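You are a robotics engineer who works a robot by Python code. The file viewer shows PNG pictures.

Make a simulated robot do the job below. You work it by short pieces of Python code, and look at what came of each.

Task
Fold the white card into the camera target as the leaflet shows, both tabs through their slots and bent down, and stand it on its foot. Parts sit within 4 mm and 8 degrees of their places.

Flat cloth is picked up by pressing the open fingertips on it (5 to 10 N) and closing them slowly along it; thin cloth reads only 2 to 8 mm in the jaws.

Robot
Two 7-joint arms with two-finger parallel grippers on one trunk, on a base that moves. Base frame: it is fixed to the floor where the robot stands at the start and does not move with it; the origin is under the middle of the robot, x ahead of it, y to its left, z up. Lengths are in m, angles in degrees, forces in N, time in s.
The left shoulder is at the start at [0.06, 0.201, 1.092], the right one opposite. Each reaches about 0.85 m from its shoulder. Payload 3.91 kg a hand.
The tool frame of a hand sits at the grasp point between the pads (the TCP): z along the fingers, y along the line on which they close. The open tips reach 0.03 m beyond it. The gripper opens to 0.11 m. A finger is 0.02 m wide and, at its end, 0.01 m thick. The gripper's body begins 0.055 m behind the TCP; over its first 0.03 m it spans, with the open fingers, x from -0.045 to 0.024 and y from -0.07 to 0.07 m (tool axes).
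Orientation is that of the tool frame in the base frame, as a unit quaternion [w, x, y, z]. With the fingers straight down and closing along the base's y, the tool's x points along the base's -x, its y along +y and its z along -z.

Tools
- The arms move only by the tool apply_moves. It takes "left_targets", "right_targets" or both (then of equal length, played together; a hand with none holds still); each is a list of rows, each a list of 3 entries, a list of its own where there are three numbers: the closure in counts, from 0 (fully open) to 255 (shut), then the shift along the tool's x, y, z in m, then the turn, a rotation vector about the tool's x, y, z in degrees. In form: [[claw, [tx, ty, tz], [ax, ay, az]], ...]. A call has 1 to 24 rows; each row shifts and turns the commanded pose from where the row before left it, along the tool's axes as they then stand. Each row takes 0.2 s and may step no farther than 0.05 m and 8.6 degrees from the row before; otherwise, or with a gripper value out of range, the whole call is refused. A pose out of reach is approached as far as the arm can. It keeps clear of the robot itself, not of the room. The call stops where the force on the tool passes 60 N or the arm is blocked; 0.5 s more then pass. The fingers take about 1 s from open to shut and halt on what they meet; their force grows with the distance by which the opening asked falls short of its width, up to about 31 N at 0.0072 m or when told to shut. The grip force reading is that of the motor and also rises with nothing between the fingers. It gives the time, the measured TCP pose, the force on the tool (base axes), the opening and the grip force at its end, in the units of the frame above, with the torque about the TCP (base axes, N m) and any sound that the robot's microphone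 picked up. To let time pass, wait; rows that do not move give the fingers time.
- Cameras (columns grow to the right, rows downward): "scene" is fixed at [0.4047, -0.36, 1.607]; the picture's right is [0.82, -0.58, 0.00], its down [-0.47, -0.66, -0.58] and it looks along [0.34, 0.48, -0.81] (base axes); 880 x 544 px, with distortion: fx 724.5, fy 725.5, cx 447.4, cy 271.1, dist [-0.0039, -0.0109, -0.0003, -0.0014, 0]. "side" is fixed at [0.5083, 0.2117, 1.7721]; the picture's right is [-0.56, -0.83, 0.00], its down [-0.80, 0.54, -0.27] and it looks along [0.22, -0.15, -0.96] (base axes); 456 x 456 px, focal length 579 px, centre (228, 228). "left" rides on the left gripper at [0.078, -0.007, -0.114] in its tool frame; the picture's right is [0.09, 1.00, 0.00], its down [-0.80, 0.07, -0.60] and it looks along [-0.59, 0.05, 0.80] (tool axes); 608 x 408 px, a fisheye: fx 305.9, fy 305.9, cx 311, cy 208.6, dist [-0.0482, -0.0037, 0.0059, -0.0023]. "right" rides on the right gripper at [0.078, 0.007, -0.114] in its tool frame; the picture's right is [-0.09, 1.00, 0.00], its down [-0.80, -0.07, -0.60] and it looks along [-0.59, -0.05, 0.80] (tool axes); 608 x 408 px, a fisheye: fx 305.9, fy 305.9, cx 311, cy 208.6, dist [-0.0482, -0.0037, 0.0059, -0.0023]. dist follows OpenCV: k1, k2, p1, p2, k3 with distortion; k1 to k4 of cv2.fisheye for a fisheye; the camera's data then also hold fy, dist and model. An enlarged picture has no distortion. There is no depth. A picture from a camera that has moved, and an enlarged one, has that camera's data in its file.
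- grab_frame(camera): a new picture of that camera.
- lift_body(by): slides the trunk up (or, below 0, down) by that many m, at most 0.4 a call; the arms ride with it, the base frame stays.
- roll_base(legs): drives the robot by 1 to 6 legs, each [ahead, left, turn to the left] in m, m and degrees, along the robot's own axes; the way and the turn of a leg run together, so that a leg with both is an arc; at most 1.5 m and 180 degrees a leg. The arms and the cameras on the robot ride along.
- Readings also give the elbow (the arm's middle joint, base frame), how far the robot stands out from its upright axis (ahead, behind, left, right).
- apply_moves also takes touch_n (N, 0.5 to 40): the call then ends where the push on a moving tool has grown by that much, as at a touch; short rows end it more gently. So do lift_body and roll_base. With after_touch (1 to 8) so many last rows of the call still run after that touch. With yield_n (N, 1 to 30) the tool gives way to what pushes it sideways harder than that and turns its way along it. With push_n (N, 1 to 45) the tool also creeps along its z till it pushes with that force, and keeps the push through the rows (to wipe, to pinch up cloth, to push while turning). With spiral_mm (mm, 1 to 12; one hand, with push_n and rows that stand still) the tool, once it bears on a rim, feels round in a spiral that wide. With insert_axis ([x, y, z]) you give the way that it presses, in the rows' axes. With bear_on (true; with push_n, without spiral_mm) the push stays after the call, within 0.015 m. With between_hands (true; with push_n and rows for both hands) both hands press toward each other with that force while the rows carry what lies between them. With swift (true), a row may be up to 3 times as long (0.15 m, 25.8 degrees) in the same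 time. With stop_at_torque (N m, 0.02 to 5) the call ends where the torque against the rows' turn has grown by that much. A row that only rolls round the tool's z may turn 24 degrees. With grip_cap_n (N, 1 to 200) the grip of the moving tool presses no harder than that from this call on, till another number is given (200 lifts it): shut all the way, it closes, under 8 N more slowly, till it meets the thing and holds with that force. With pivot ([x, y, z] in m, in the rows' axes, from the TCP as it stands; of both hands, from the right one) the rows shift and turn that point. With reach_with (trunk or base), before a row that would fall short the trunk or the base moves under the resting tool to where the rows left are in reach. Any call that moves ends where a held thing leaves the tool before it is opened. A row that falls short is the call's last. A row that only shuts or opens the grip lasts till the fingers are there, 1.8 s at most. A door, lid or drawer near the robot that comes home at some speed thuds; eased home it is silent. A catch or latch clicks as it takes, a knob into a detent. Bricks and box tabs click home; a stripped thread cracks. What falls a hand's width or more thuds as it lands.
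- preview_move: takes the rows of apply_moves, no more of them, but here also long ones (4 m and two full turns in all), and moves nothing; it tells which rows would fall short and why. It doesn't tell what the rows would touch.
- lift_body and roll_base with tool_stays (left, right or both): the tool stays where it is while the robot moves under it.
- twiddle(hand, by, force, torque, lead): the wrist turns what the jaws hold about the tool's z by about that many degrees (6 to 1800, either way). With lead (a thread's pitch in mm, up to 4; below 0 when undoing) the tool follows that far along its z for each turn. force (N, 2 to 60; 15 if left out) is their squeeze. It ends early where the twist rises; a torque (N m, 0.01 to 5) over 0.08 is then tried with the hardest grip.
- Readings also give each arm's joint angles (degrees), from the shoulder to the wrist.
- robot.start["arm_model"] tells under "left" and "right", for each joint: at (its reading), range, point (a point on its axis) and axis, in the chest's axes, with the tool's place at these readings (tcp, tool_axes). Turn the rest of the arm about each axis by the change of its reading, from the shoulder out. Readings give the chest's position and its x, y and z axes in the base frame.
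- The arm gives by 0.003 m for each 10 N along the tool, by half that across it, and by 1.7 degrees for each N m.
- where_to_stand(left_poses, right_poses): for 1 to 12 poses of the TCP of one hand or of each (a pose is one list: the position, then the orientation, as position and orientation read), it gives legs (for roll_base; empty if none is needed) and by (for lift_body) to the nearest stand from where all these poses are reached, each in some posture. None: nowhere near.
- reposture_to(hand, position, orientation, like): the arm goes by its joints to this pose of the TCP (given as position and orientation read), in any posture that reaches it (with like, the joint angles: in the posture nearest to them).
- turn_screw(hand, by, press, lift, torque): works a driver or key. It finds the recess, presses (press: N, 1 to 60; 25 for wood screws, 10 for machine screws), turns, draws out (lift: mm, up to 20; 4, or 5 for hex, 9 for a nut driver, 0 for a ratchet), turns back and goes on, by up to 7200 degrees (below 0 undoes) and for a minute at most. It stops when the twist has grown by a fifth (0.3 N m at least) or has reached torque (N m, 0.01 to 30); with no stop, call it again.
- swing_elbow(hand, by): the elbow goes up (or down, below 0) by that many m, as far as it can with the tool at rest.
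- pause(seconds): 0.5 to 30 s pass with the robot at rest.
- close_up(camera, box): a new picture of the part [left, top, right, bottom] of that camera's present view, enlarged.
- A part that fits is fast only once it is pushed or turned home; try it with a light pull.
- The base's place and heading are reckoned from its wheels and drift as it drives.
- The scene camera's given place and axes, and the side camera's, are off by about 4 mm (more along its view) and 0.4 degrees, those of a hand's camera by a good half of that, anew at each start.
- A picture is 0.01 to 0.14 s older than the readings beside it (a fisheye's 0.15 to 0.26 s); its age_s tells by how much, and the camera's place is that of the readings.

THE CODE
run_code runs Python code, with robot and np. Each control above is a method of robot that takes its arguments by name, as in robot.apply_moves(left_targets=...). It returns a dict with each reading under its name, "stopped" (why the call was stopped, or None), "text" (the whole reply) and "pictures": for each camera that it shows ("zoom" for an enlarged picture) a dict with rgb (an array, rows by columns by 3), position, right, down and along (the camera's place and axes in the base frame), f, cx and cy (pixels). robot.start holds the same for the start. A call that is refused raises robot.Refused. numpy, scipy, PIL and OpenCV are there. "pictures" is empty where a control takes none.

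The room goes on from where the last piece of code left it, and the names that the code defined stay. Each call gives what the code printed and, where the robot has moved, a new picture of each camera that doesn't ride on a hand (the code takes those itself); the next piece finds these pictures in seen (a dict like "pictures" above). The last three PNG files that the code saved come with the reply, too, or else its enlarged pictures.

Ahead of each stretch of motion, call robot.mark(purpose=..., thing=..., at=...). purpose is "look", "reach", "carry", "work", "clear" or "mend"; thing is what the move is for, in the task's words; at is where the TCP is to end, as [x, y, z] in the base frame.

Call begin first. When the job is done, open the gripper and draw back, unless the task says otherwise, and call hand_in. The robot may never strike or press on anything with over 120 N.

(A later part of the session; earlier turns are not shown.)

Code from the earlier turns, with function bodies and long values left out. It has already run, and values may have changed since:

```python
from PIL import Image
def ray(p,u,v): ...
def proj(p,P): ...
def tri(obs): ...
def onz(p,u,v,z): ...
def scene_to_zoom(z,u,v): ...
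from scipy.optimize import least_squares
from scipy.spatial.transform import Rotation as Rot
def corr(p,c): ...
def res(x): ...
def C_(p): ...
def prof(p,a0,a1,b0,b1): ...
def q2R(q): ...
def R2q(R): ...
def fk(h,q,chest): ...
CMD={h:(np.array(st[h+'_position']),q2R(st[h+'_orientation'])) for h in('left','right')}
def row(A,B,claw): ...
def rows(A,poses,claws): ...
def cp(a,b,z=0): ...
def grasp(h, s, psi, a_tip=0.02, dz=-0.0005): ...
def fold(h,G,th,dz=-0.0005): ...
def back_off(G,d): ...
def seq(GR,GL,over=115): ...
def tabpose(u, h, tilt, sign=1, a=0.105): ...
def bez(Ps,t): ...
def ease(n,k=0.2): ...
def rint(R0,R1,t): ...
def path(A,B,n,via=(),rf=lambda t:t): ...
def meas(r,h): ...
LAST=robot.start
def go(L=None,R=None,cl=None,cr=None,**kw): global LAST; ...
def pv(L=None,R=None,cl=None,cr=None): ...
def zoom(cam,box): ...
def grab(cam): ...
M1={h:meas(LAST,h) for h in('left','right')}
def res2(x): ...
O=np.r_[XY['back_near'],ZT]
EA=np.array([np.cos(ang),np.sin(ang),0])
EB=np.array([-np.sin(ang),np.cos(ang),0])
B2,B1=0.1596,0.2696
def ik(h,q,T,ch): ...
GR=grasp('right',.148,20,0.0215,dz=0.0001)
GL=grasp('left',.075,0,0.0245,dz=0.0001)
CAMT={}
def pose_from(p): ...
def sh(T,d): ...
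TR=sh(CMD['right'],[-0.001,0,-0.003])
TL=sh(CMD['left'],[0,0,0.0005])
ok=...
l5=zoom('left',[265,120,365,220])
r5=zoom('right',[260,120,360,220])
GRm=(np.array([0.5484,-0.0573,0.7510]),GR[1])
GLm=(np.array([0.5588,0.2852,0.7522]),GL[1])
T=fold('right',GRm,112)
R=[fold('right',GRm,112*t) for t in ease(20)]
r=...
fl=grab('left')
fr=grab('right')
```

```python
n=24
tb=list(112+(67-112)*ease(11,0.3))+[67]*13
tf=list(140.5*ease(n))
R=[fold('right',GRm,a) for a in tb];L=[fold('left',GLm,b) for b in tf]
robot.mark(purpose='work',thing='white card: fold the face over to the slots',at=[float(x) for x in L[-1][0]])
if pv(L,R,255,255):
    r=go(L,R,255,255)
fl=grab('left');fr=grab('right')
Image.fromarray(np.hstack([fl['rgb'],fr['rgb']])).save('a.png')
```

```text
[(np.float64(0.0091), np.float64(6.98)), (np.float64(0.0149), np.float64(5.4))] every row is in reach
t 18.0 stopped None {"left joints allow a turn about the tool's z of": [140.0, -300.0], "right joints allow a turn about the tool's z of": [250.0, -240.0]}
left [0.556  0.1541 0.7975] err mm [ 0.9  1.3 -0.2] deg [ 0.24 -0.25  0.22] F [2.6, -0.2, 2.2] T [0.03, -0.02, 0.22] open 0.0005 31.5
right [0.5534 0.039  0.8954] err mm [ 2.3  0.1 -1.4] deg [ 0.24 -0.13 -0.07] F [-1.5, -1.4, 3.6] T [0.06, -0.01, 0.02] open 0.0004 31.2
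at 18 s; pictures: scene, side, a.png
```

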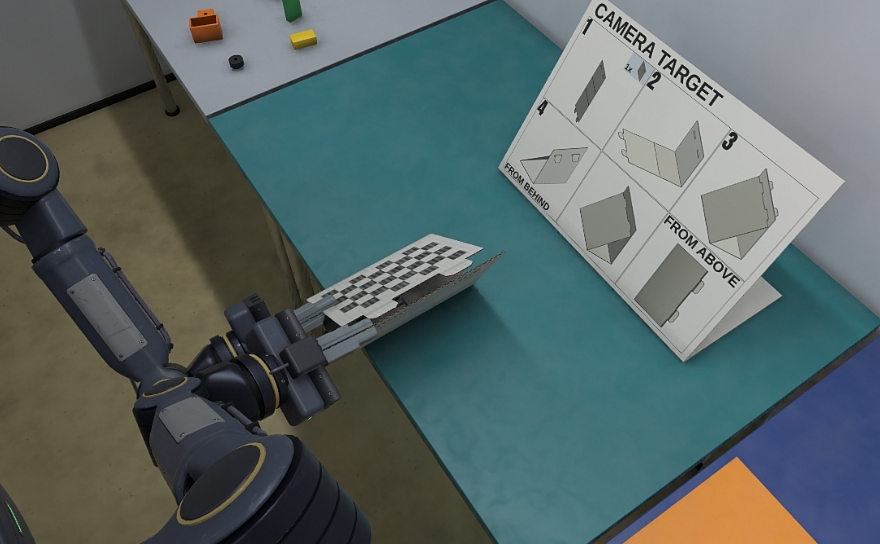

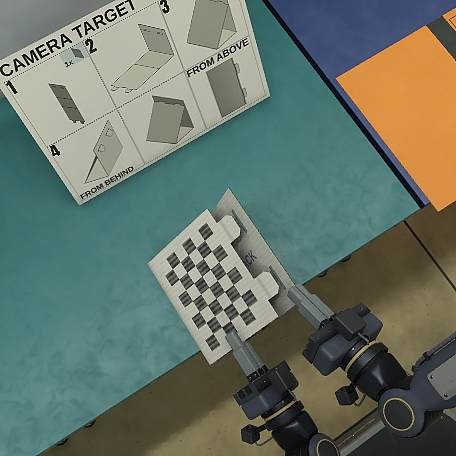

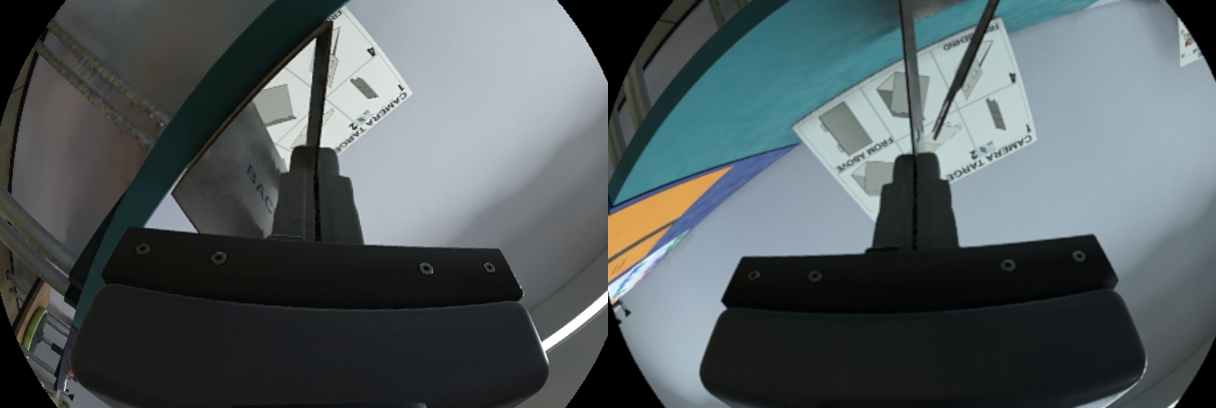

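```python
y6=zoom('side',[195,183,271,259]);y7=zoom('side',[235,250,311,326])
r6=zoom('right',[280,85,360,165])
z6=zoom('scene',[345,235,510,345])
Image.fromarray(np.hstack([y6['rgb'],y7['rgb']])).resize((1824,912),Image.BICUBIC).save('a.png')
Image.fromarray(r6['rgb']).save('b.png');Image.fromarray(z6['rgb']).save('c.png')
```

```text
at 18 s; pictures: a.png, b.png, c.png
```

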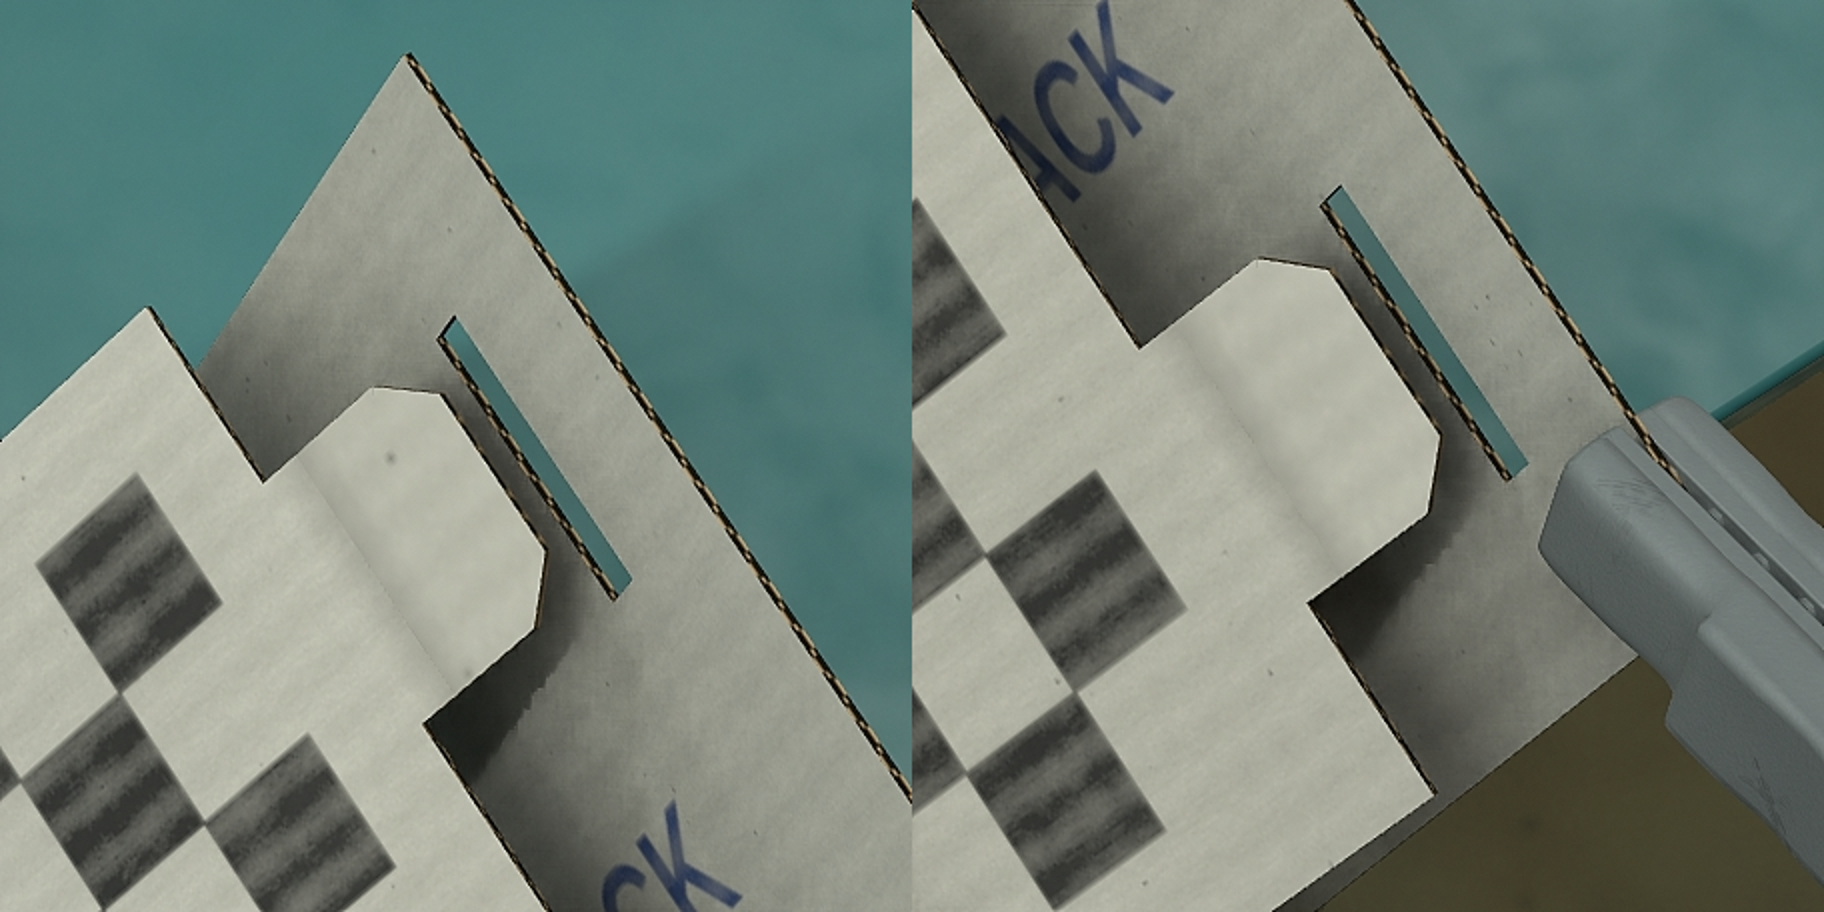

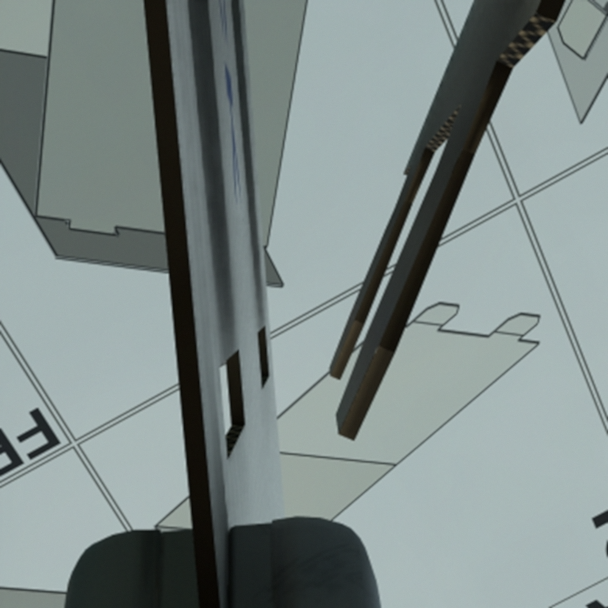

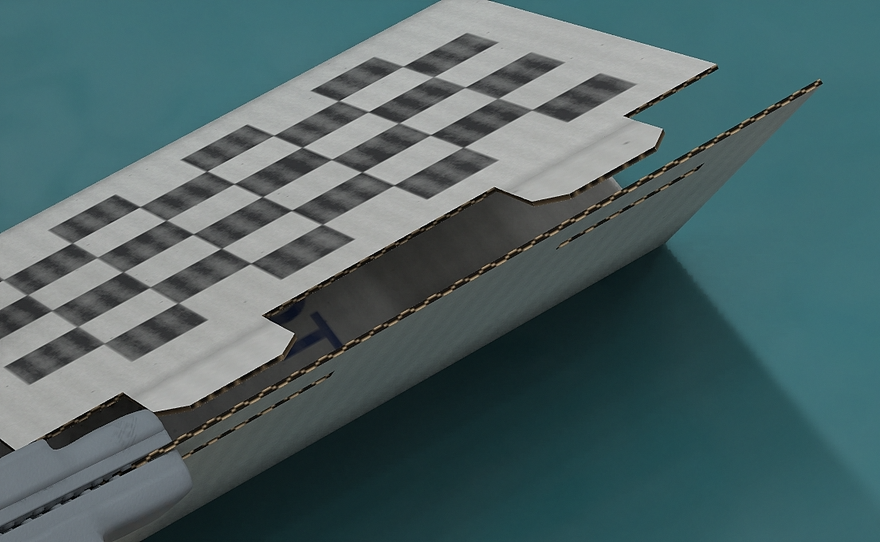

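```python
TH=0.0014
def cpt(x,part,a,s,side):
    # x: da,db,dz,rx,ry,rz(deg),thb,thf,tabN,tabF ; side +1 inner, -1 outer; mm in
    a/=1000;s/=1000;n=side*TH/2;tb,tf=np.radians(x[6:8])
    if part=='b': b,z=-0.055-s*np.cos(tb)+n*np.sin(tb),s*np.sin(tb)+n*np.cos(tb)
    elif part=='o': b,z=-0.055+s,n
    elif part=='f': b,z=0.055+s*np.cos(tf)-n*np.sin(tf),s*np.sin(tf)+n*np.cos(tf)
    else:
        tt=tf+np.radians(x[8 if a<0.105 else 9])
        b,z=0.055+0.1755*np.cos(tf)+s*np.cos(tt)-n*np.sin(tt),0.1755*np.sin(tf)+s*np.sin(tt)+n*np.cos(tt)
    v=Rot.from_rotvec(np.radians(x[3:6])).as_matrix()@np.array([a-0.105,b,z])+np.array(x[:3])/1000
    return cp(0.105+v[0],0.2146+v[1],-TH/2+v[2])
def fit(obs,x0,tabsig=1e3):
    x0=np.array(x0,float)
    def f(x):
        o=[]
        for p,u,v,*m in obs:
            X=cpt(x,*m)
            if p['cam']=='right': X=X+x[10:13]/1000
            if p['cam']=='left': X=X+x[13:16]/1000
            if p['cam']=='side': X=X+x[16:19]/1000
            o+=list((proj(C_(p),X)[0]-[u,v])/1.5)
        return np.r_[o,x[10:16]/1.0,x[16:19]/0.4,(x[8:10]-x0[8:10])/tabsig,x[2]/1.0,x[3:5]/0.7,(x[:8]-x0[:8])/100]
    s=least_squares(f,np.r_[x0,np.zeros(9)])
    sd=np.sqrt(np.diag(np.linalg.inv(s.jac.T@s.jac)))
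    print('x',s.x[:10].round(2),'\nsd',sd[:10].round(2),'cam',s.x[10:].round(1),'\nres',(s.fun[:2*len(obs)]*1.5).round(0))
    return s.x[:10]
SL,SU,TOP,SHD=127.6,134.8,159.6,168.5
obs=[(y6,u/2,v/2,*m) for u,v,*m in [(405,56,'b',210,TOP,1),(456,317,'b',182,SU,1),(437,340,'b',182,SL,1),(632,580,'b',138,SU,1),(614,602,'b',138,SL,1),(148,308,'f',210,SHD,-1),(263,483,'f',180,SHD,-1),(424,723,'f',140,SHD,-1),(440,394,'t',173,24,-1),(544,551,'t',147,24,-1)]]
obs+=[(y7,(u-912)/2,v/2,*m) for u,v,*m in [(1341,186,'b',72,SU,1),(1321,206,'b',72,SL,1),(1528,464,'b',28,SU,1),(1508,482,'b',28,SL,1),(1139,349,'f',70,SHD,-1),(1309,604,'f',30,SHD,-1),(1329,270,'t',63,24,-1),(1439,435,'t',37,24,-1),(1434,795,'f',0,SHD,-1)]]
obs+=[(z6,*m) for m in [(818,79,'b',210,TOP,1),(715,64,'f',210,SHD,-1),(624,116,'f',180,SHD,-1),(656,147,'t',173,24,-1),(573,193,'t',147,24,-1),(495,188,'f',140,SHD,-1),(263,316,'f',70,SHD,-1),(284,354,'t',63,24,-1),(190,406,'t',37,24,-1),(123,393,'f',30,SHD,-1),(665,245,'b',210,0,-1)]]
obs+=[(r6,*m) for m in [(239,350,'b',72,SL,1),(244,425,'b',72,SU,1),(228,458,'b',28,SU,1),(220,366,'b',28,SL,1),(354,440,'t',37,24,-1),(338,433,'t',37,24,1),(340,379,'t',147,24,-1)]]
xs=fit(obs,[0,0,0,0,0,0,67,140.5,0,0])
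def rel(x):
    for a in(50,160):
        o=cpt(x,'b',a,0,1);d=cpt(x,'b',a,1000,1)-o;n=(cpt(x,'b',a,0,1)-cpt(x,'b',a,0,-1))/TH
        t=cpt(x,'t',a,24,1)-o;print('tab',a,'s',round(t@d*1000,1),'gap',round(t@n*1000,1))
rel(xs)
def thf_edge(tb,s=SL,side=1):
    t=np.radians(tb);u=110+s*np.cos(t)-side*0.7*np.sin(t);h=s*np.sin(t)+side*0.7*np.cos(t);d=np.hypot(u,h)
    return 180-np.degrees(np.arctan2(h,u)+side*0.7/d),d
for tb in(66,67,68,70,72,75,80,85,88,90,91): print(tb,np.round(thf_edge(tb),2),np.round(thf_edge(tb,SU,-1),2))
```

```text
x [  1.05  -0.1   -0.29   0.15  -0.48   0.41  67.02 140.4   -2.    -0.33] 
sd [0.24 0.44 0.47 0.17 0.08 0.06 0.08 0.09 0.62 0.7 ] cam [-0.9  1.4  0.8  0.  -0.  -0.  -0.   0.4  0.1] 
res [ 0.  1.  0. -1.  1.  0.  2. -0.  1.  1. -1.  1. -0.  2. -1.  1. -1.  1.  0.  1.  1. -2.  0. -1.  2. -2.  1. -1.  0.  0. -1. -1. -2.  0. -1.  1.  0. -1.  3.
  3.  1.  0. -1.  0. -1. -1. -3.  1. -0. -1. -0.  1. -2. -2.  0. -3.  2.  0.  1.  0.  2. -0.  3. -1. -0.  0. -0. -1. -1. -0. -1.  1. -3.  2.]
tab 50 s 134.2 gap 8.8
tab 160 s 133.9 gap 8.2
66 [143.87 199.15] [143.6  206.09]
67 [143.32 198.01] [143.03 204.94]
68 [142.76 196.86] [142.46 203.77]
70 [141.65 194.52] [141.31 201.39]
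72 [140.54 192.12] [140.16 198.95]
75 [138.86 188.41] [138.43 195.18]
80 [136.05 181.95] [135.53 188.61]
85 [133.21 175.14] [132.59 181.69]
88 [131.49 170.9 ] [130.82 177.37]
90 [130.34 168.01] [129.62 174.43]
91 [129.77 166.55] [129.02 172.94]
at 18 s; pictures: none, as the robot has not moved
```

```python
A=[(67.1,141.2),(67.3,142.0),(67.6,142.7),(68.2,142.9),(69.2,142.4),(70.4,141.7),(71.4,141.1),(72,140.7)]
R=[fold('right',GRm,a) for a,b in A];L=[fold('left',GLm,b) for a,b in A]
robot.mark(purpose='work',thing='white card: tabs through their slots',at=[float(x) for x in fold('right',GRm,90)[0]])
r=go(L,R,255,255)
y6=zoom('side',[195,183,271,259]);y7=zoom('side',[235,250,311,326])
r6=zoom('right',[280,85,360,165])
z6=zoom('scene',[345,235,510,345])
Image.fromarray(np.hstack([y6['rgb'],y7['rgb']])).save('a.png')
Image.fromarray(r6['rgb']).save('b.png');Image.fromarray(z6['rgb']).save('c.png')
```

```text
t 20.0 stopped None {"left joints allow a turn about the tool's z of": [130.0, -300.0], "right joints allow a turn about the tool's z of": [250.0, -230.0]}
left [0.556  0.1543 0.7975] err mm [ 0.9  1.6 -0. ] deg [0.18 0.   0.07] F [2.3, -1.0, 3.8] T [0.06, 0.0, 0.17] open 0.0005 31.0
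right [0.5523 0.0529 0.9012] err mm [ 0.9  1.1 -0.5] deg [ 0.05 -0.1  -0.13] F [-1.3, 0.2, -0.9] T [0.09, 0.0, -0.07] open 0.0004 31.2
at 20 s; pictures: scene, side, a.png, b.png, c.png
```

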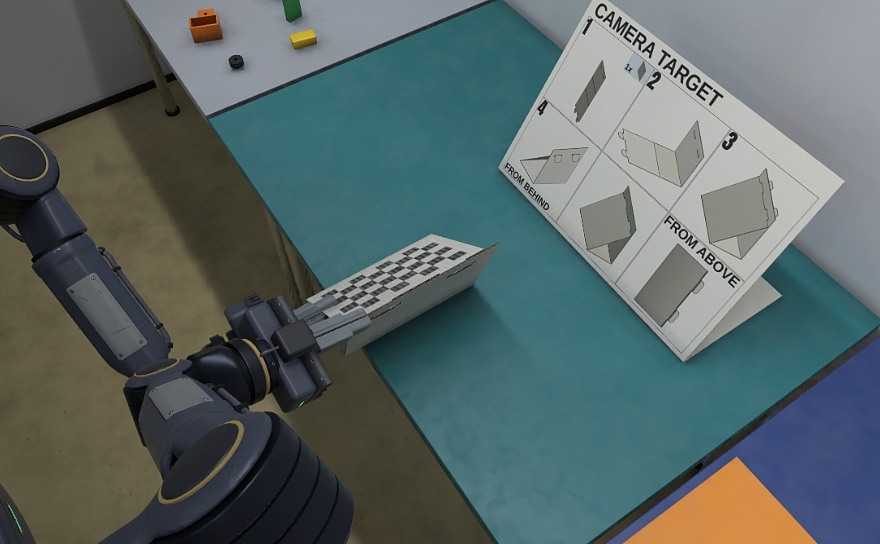

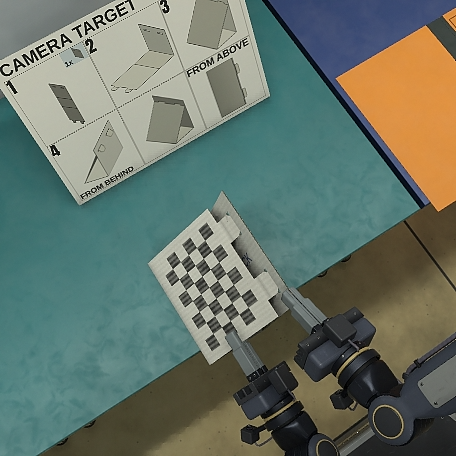

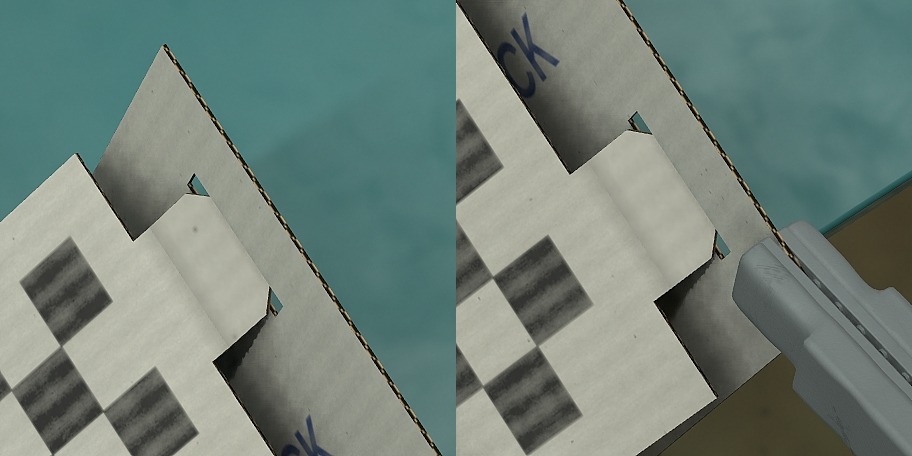

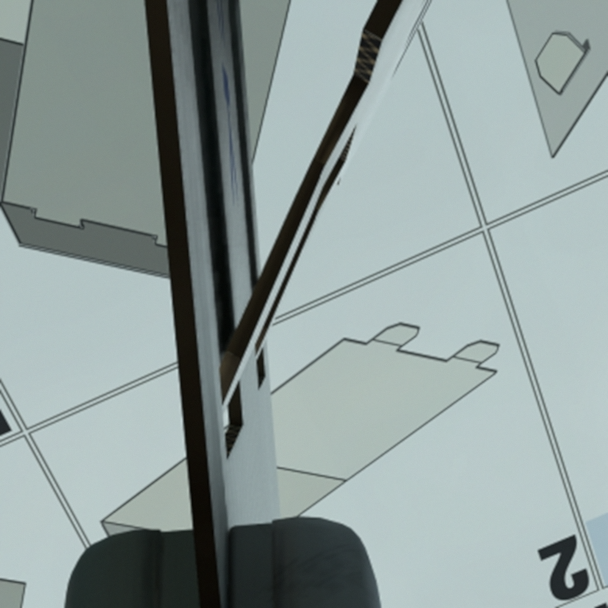

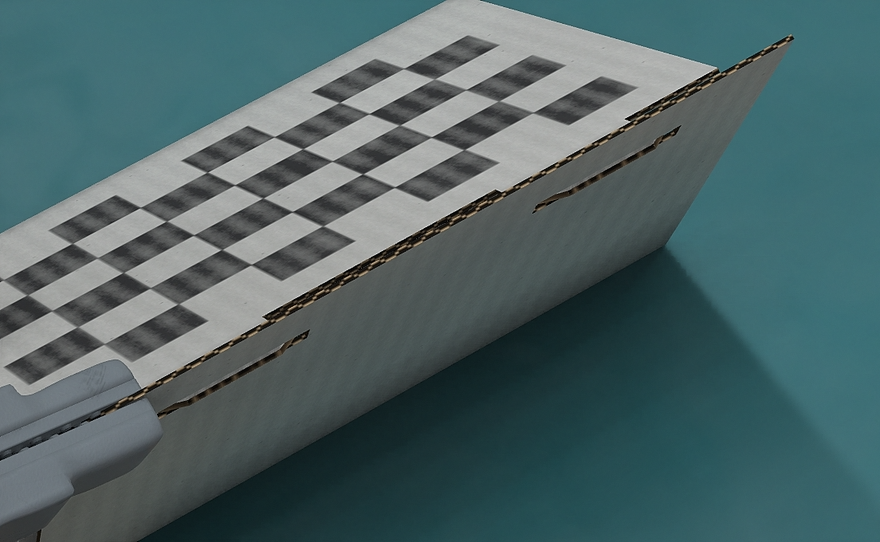

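```python
A=[]
for t in ease(9,0.25):
    a=72+(90-72)*t;A.append((a,0.6*thf_edge(a)[0]+0.4*thf_edge(a,SU,-1)[0]+0.15*(1-t)))
R=[fold('right',GRm,a) for a,b in A];L=[fold('left',GLm,b) for a,b in A]
if pv(L,R,255,255):
    r=go(L,R,255,255)
y6=zoom('side',[175,195,251,271]);y7=zoom('side',[220,262,296,338])
r6=zoom('right',[270,85,350,165])
z6=zoom('scene',[310,205,500,365])
Image.fromarray(np.hstack([y6['rgb'],y7['rgb']])).resize((1824,912),Image.BICUBIC).save('a.png')
Image.fromarray(r6['rgb']).save('b.png');Image.fromarray(z6['rgb']).resize((1760,1084),Image.BICUBIC).save('c.png')
```

```text
[(np.float64(0.0019), np.float64(1.47)), (np.float64(0.0069), np.float64(2.51))] every row is in reach
t 22.1 stopped None {"left joints allow a turn about the tool's z of": [120.0, -290.0], "right joints allow a turn about the tool's z of": [270.0, -170.0], 'heard': 'click, click'}
left [0.5561 0.1632 0.8074] err mm [ 0.7  1.  -0.1] deg [-0.11  0.09  0.16] F [2.1, 3.3, 1.2] T [0.0, -0.06, 0.21] open 0.0005 31.4
right [0.5535 0.0998 0.9112] err mm [ 0.7 -0.9  1.7] deg [ 0.35 -0.21 -0.12] F [-2.6, -5.7, 8.1] T [0.19, 0.12, -0.04] open 0.0004 31.2
at 22 s; pictures: scene, side, a.png, b.png, c.png
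```

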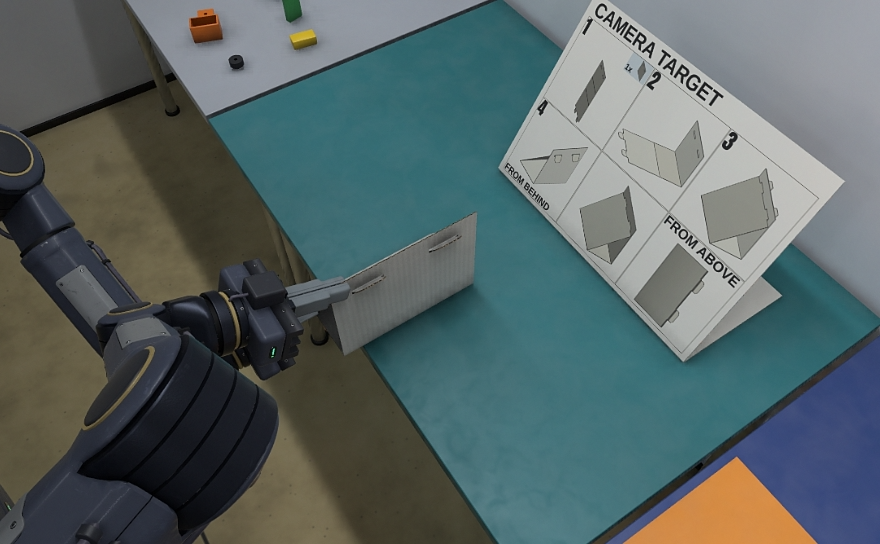

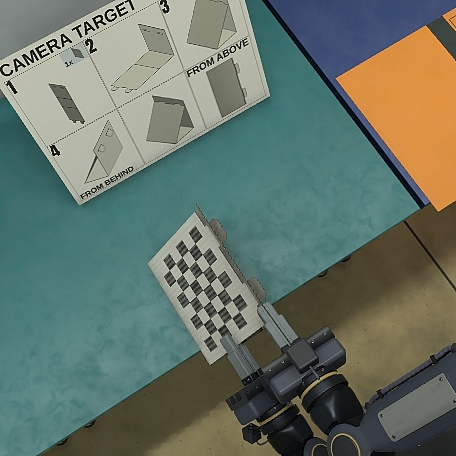

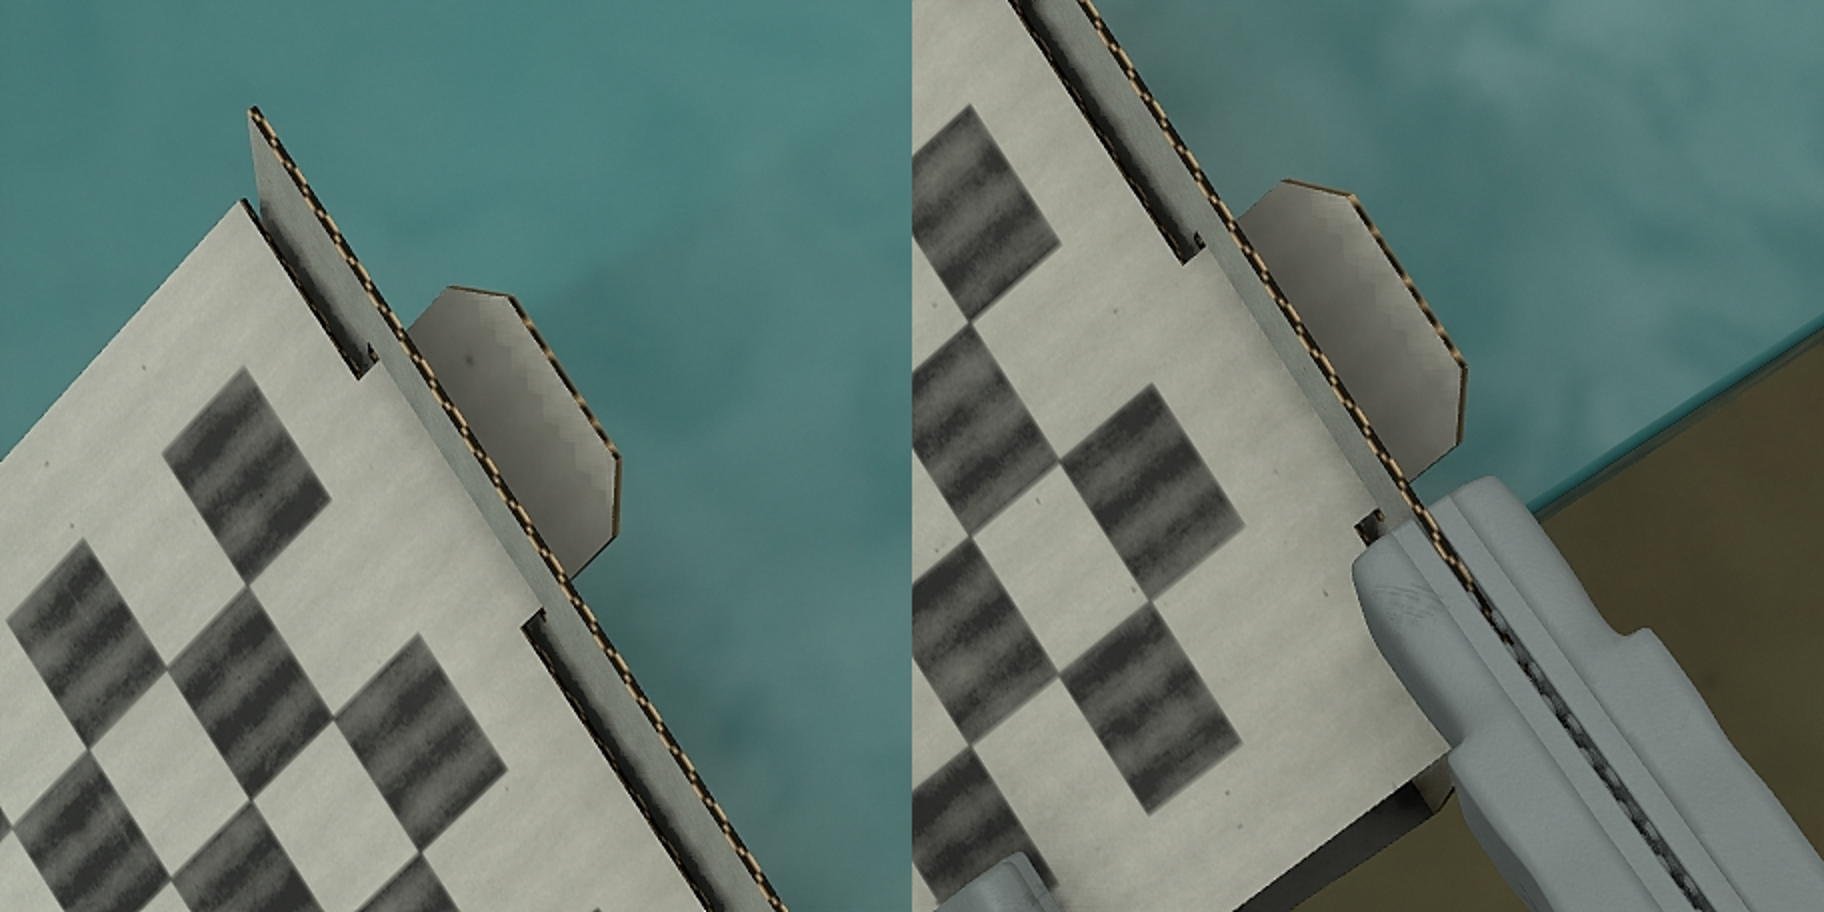

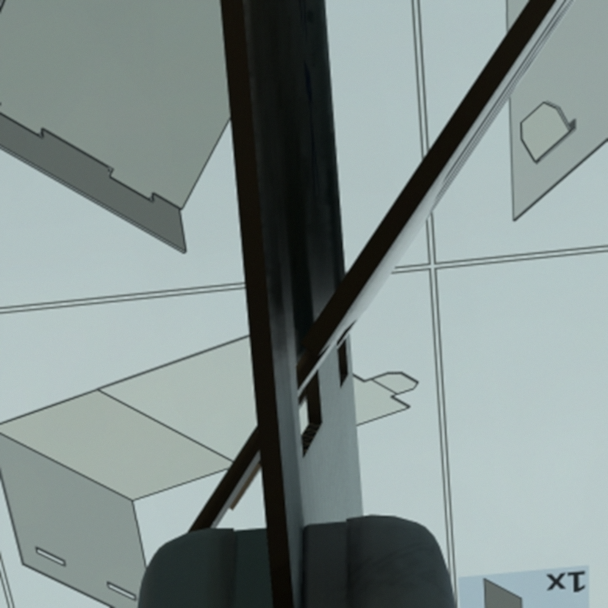

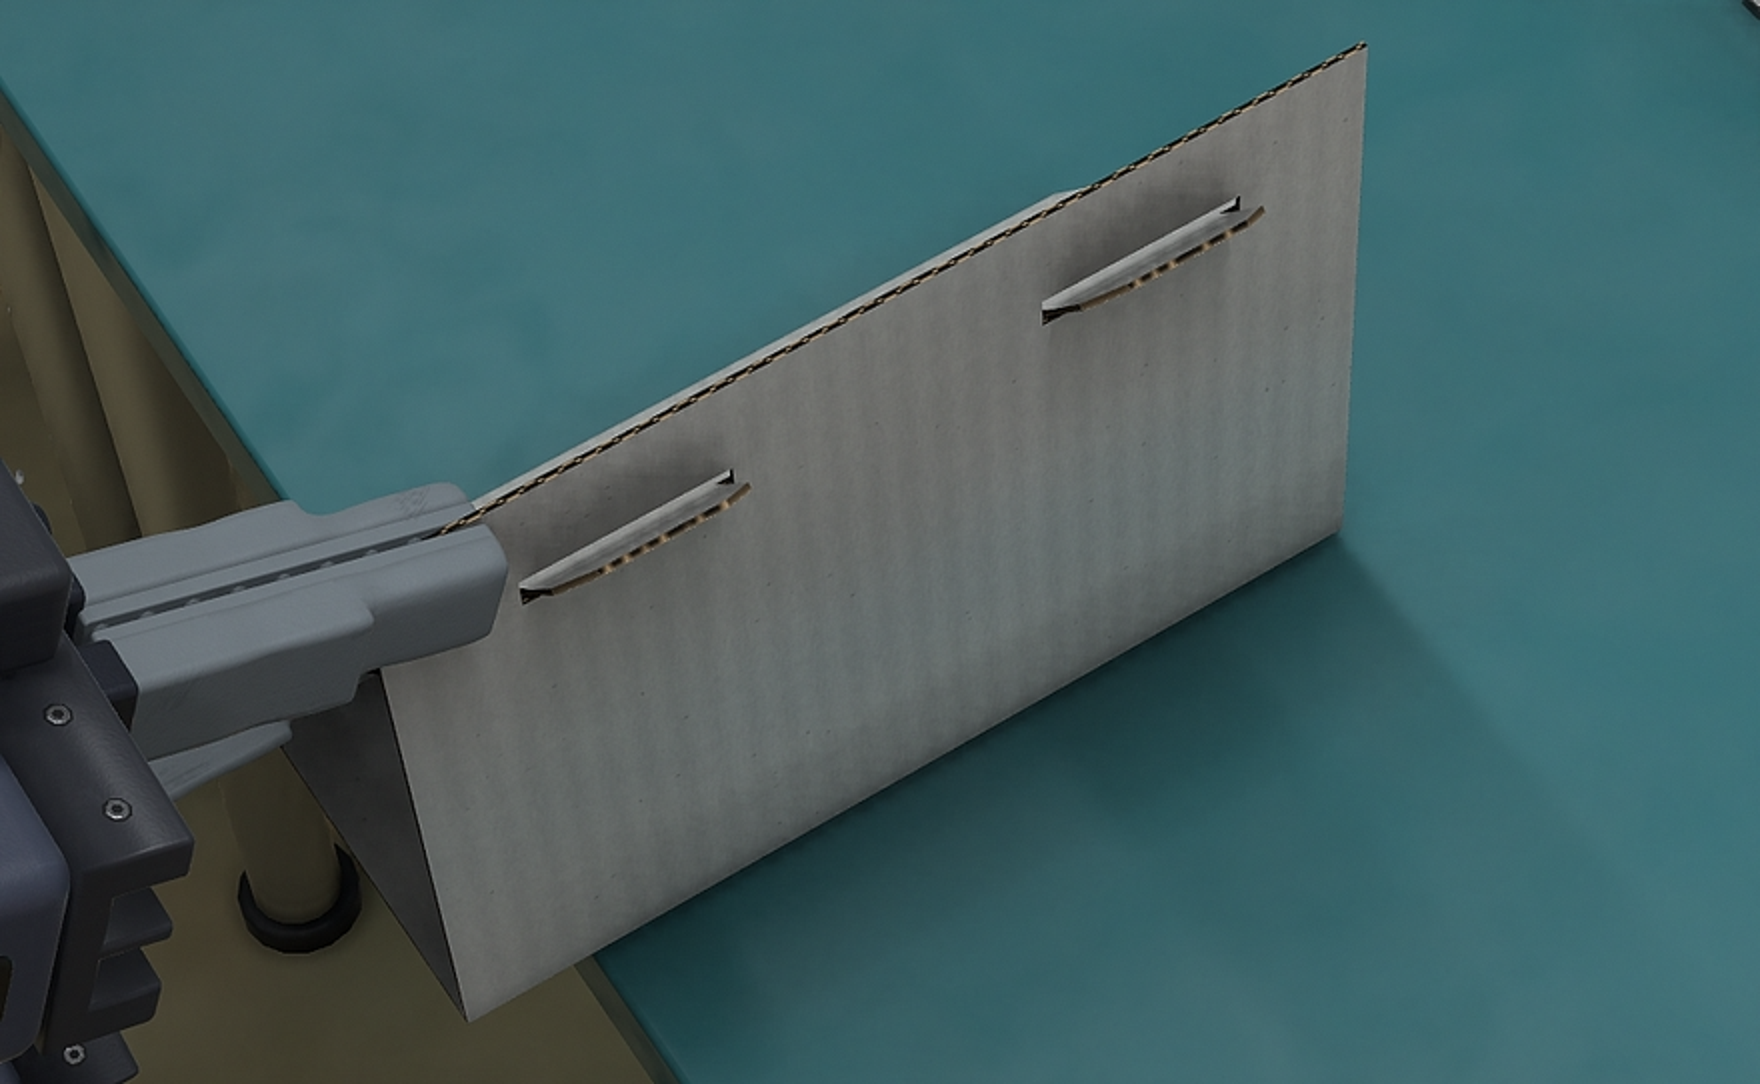

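```python
obs=[(y6,u/2,v/2,*m) for u,v,*m in [(248,110,'b',210,TOP,1),(240,201,'f',210,SHD,-1),(360,380,'f',180,SHD,-1),(521,627,'f',140,SHD,-1),(509,297,'t',173,24,-1),(615,458,'t',147,24,-1)]]
obs+=[(y7,(u-912)/2,v/2,*m) for u,v,*m in [(1183,265,'f',70,SHD,-1),(1353,525,'f',30,SHD,-1),(1348,197,'t',63,24,-1),(1461,367,'t',37,24,-1)]]
obs+=[(z6,u/2,v/2,*m) for u,v,*m in [(1366,47,'b',210,TOP,-1),(1241,196,'b',182,SU,-1),(1042,305,'b',138,SU,-1),(1042,326,'b',138,SL,-1),(734,468,'b',72,SU,-1),(518,584,'b',28,SU,-1),(522,605,'b',28,SL,-1),(1341,531,'b',210,0,-1),(469,1020,'b',0,0,-1),(1246,221,'t',173,24,-1),(1128,285,'t',147,24,-1),(724,502,'t',63,24,-1),(599,569,'t',37,24,-1)]]
xs=fit(obs,[0,0,0,0,0,0,90,130,0,0])
def loc(X): d=X-O;return np.array([d@EA,B2-d@EB,d[2]+TH/2])*1000
for a in(50,160): print('tip',loc(cpt(xs,'t',a,24,-1)).round(1),'crease',loc(cpt(xs,'t',a,0,0)).round(1),'top',loc(cpt(xs,'b',a,TOP,-1)).round(1))
print(LAST['text'])
```

```text
x [  1.34   1.58   1.46  -1.12  -0.34   0.16  88.05 131.48  -1.45  -1.86] 
sd [0.42 0.58 0.5  0.41 0.14 0.11 0.36 0.31 1.14 1.1 ] cam [-0.  -0.  -0.  -0.   0.   0.   0.  -0.2  0.1] 
res [ 0.  1.  1. -1.  0.  0. -0. -0. -0.  0.  1.  1. -1. -0. -1. -0. -1. -1. -0.  0.  0.  1. -1.  1. -0. -1.  0.  0. -1.  0.  0. -0.  1.  0. -0. -1. -0.  1.  0.
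 -0. -0. -0.  2. -1. -1.  0.]
tip [ 50.6  16.7 152.9] crease [ 50.7   2.2 133.8] top [ 50.5   1.6 161.8]
tip [160.6  16.3 153.7] crease [160.7   1.9 134.4] top [160.5   1.3 162.4]
t: 22.1
left_position: [0.5561, 0.1632, 0.8074]
left_orientation: [0.667, 0.25, 0.662, 0.233]
left_ft_force: [2.1, 3.3, 1.2]
left_ft_torque: [0.0, -0.06, 0.21]
left_opening: 0.0005
left_grip_force: 31.4
left_joint angles: [43.9, 93.2, 30.3, 102.7, -39.6, -80.4, -93.0]
left_elbow: [0.3005, 0.4141, 0.9936]
right_position: [0.5535, 0.0998, 0.9112]
right_orientation: [0.575, 0.014, 0.818, -0.006]
right_ft_force: [-2.6, -5.7, 8.1]
right_ft_torque: [0.19, 0.12, -0.04]
right_opening: 0.0004
right_grip_force: 31.2
right_joint angles: [-18.8, 78.2, 26.8, 94.4, 37.8, -80.4, -47.7]
right_elbow: [0.375, -0.1228, 1.1951]
left joints allow a turn about the tool's z of: [120.0, -290.0]
right joints allow a turn about the tool's z of: [270.0, -170.0]
trunk travel left (down, up): [-0.536, 0.054]
robot x, y, heading: [-0.0002, 0.0029, 0.1]
stands out: [0.586, 0.287, 0.494, 0.29]
chest position: [0.0016, 0.0004, 1.0903]
chest axes: [[1.0, -0.0001, -0.0015], [0.0001, 1.0, -0.0007], [0.0015, 0.0007, 1.0]]
heard: click, click
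at 22 s; pictures: none, as the robot has not moved
```

```python
l7=zoom('left',[150,0,370,220]);r7=zoom('right',[295,108,339,152]);y8=zoom('side',[135,200,305,370])
Image.fromarray(l7['rgb']).resize((1216,1216),Image.BICUBIC).save('a.png')
g=lambda im,ga=0.5:(255*(im/255.)**ga).astype(np.uint8)
Image.fromarray(g(r7['rgb'])).resize((1216,1216),Image.BICUBIC).save('b.png')
Image.fromarray(y8['rgb']).resize((1368,1368),Image.BICUBIC).save('c.png')
```

```text
at 22 s; pictures: a.png, b.png, c.png
```

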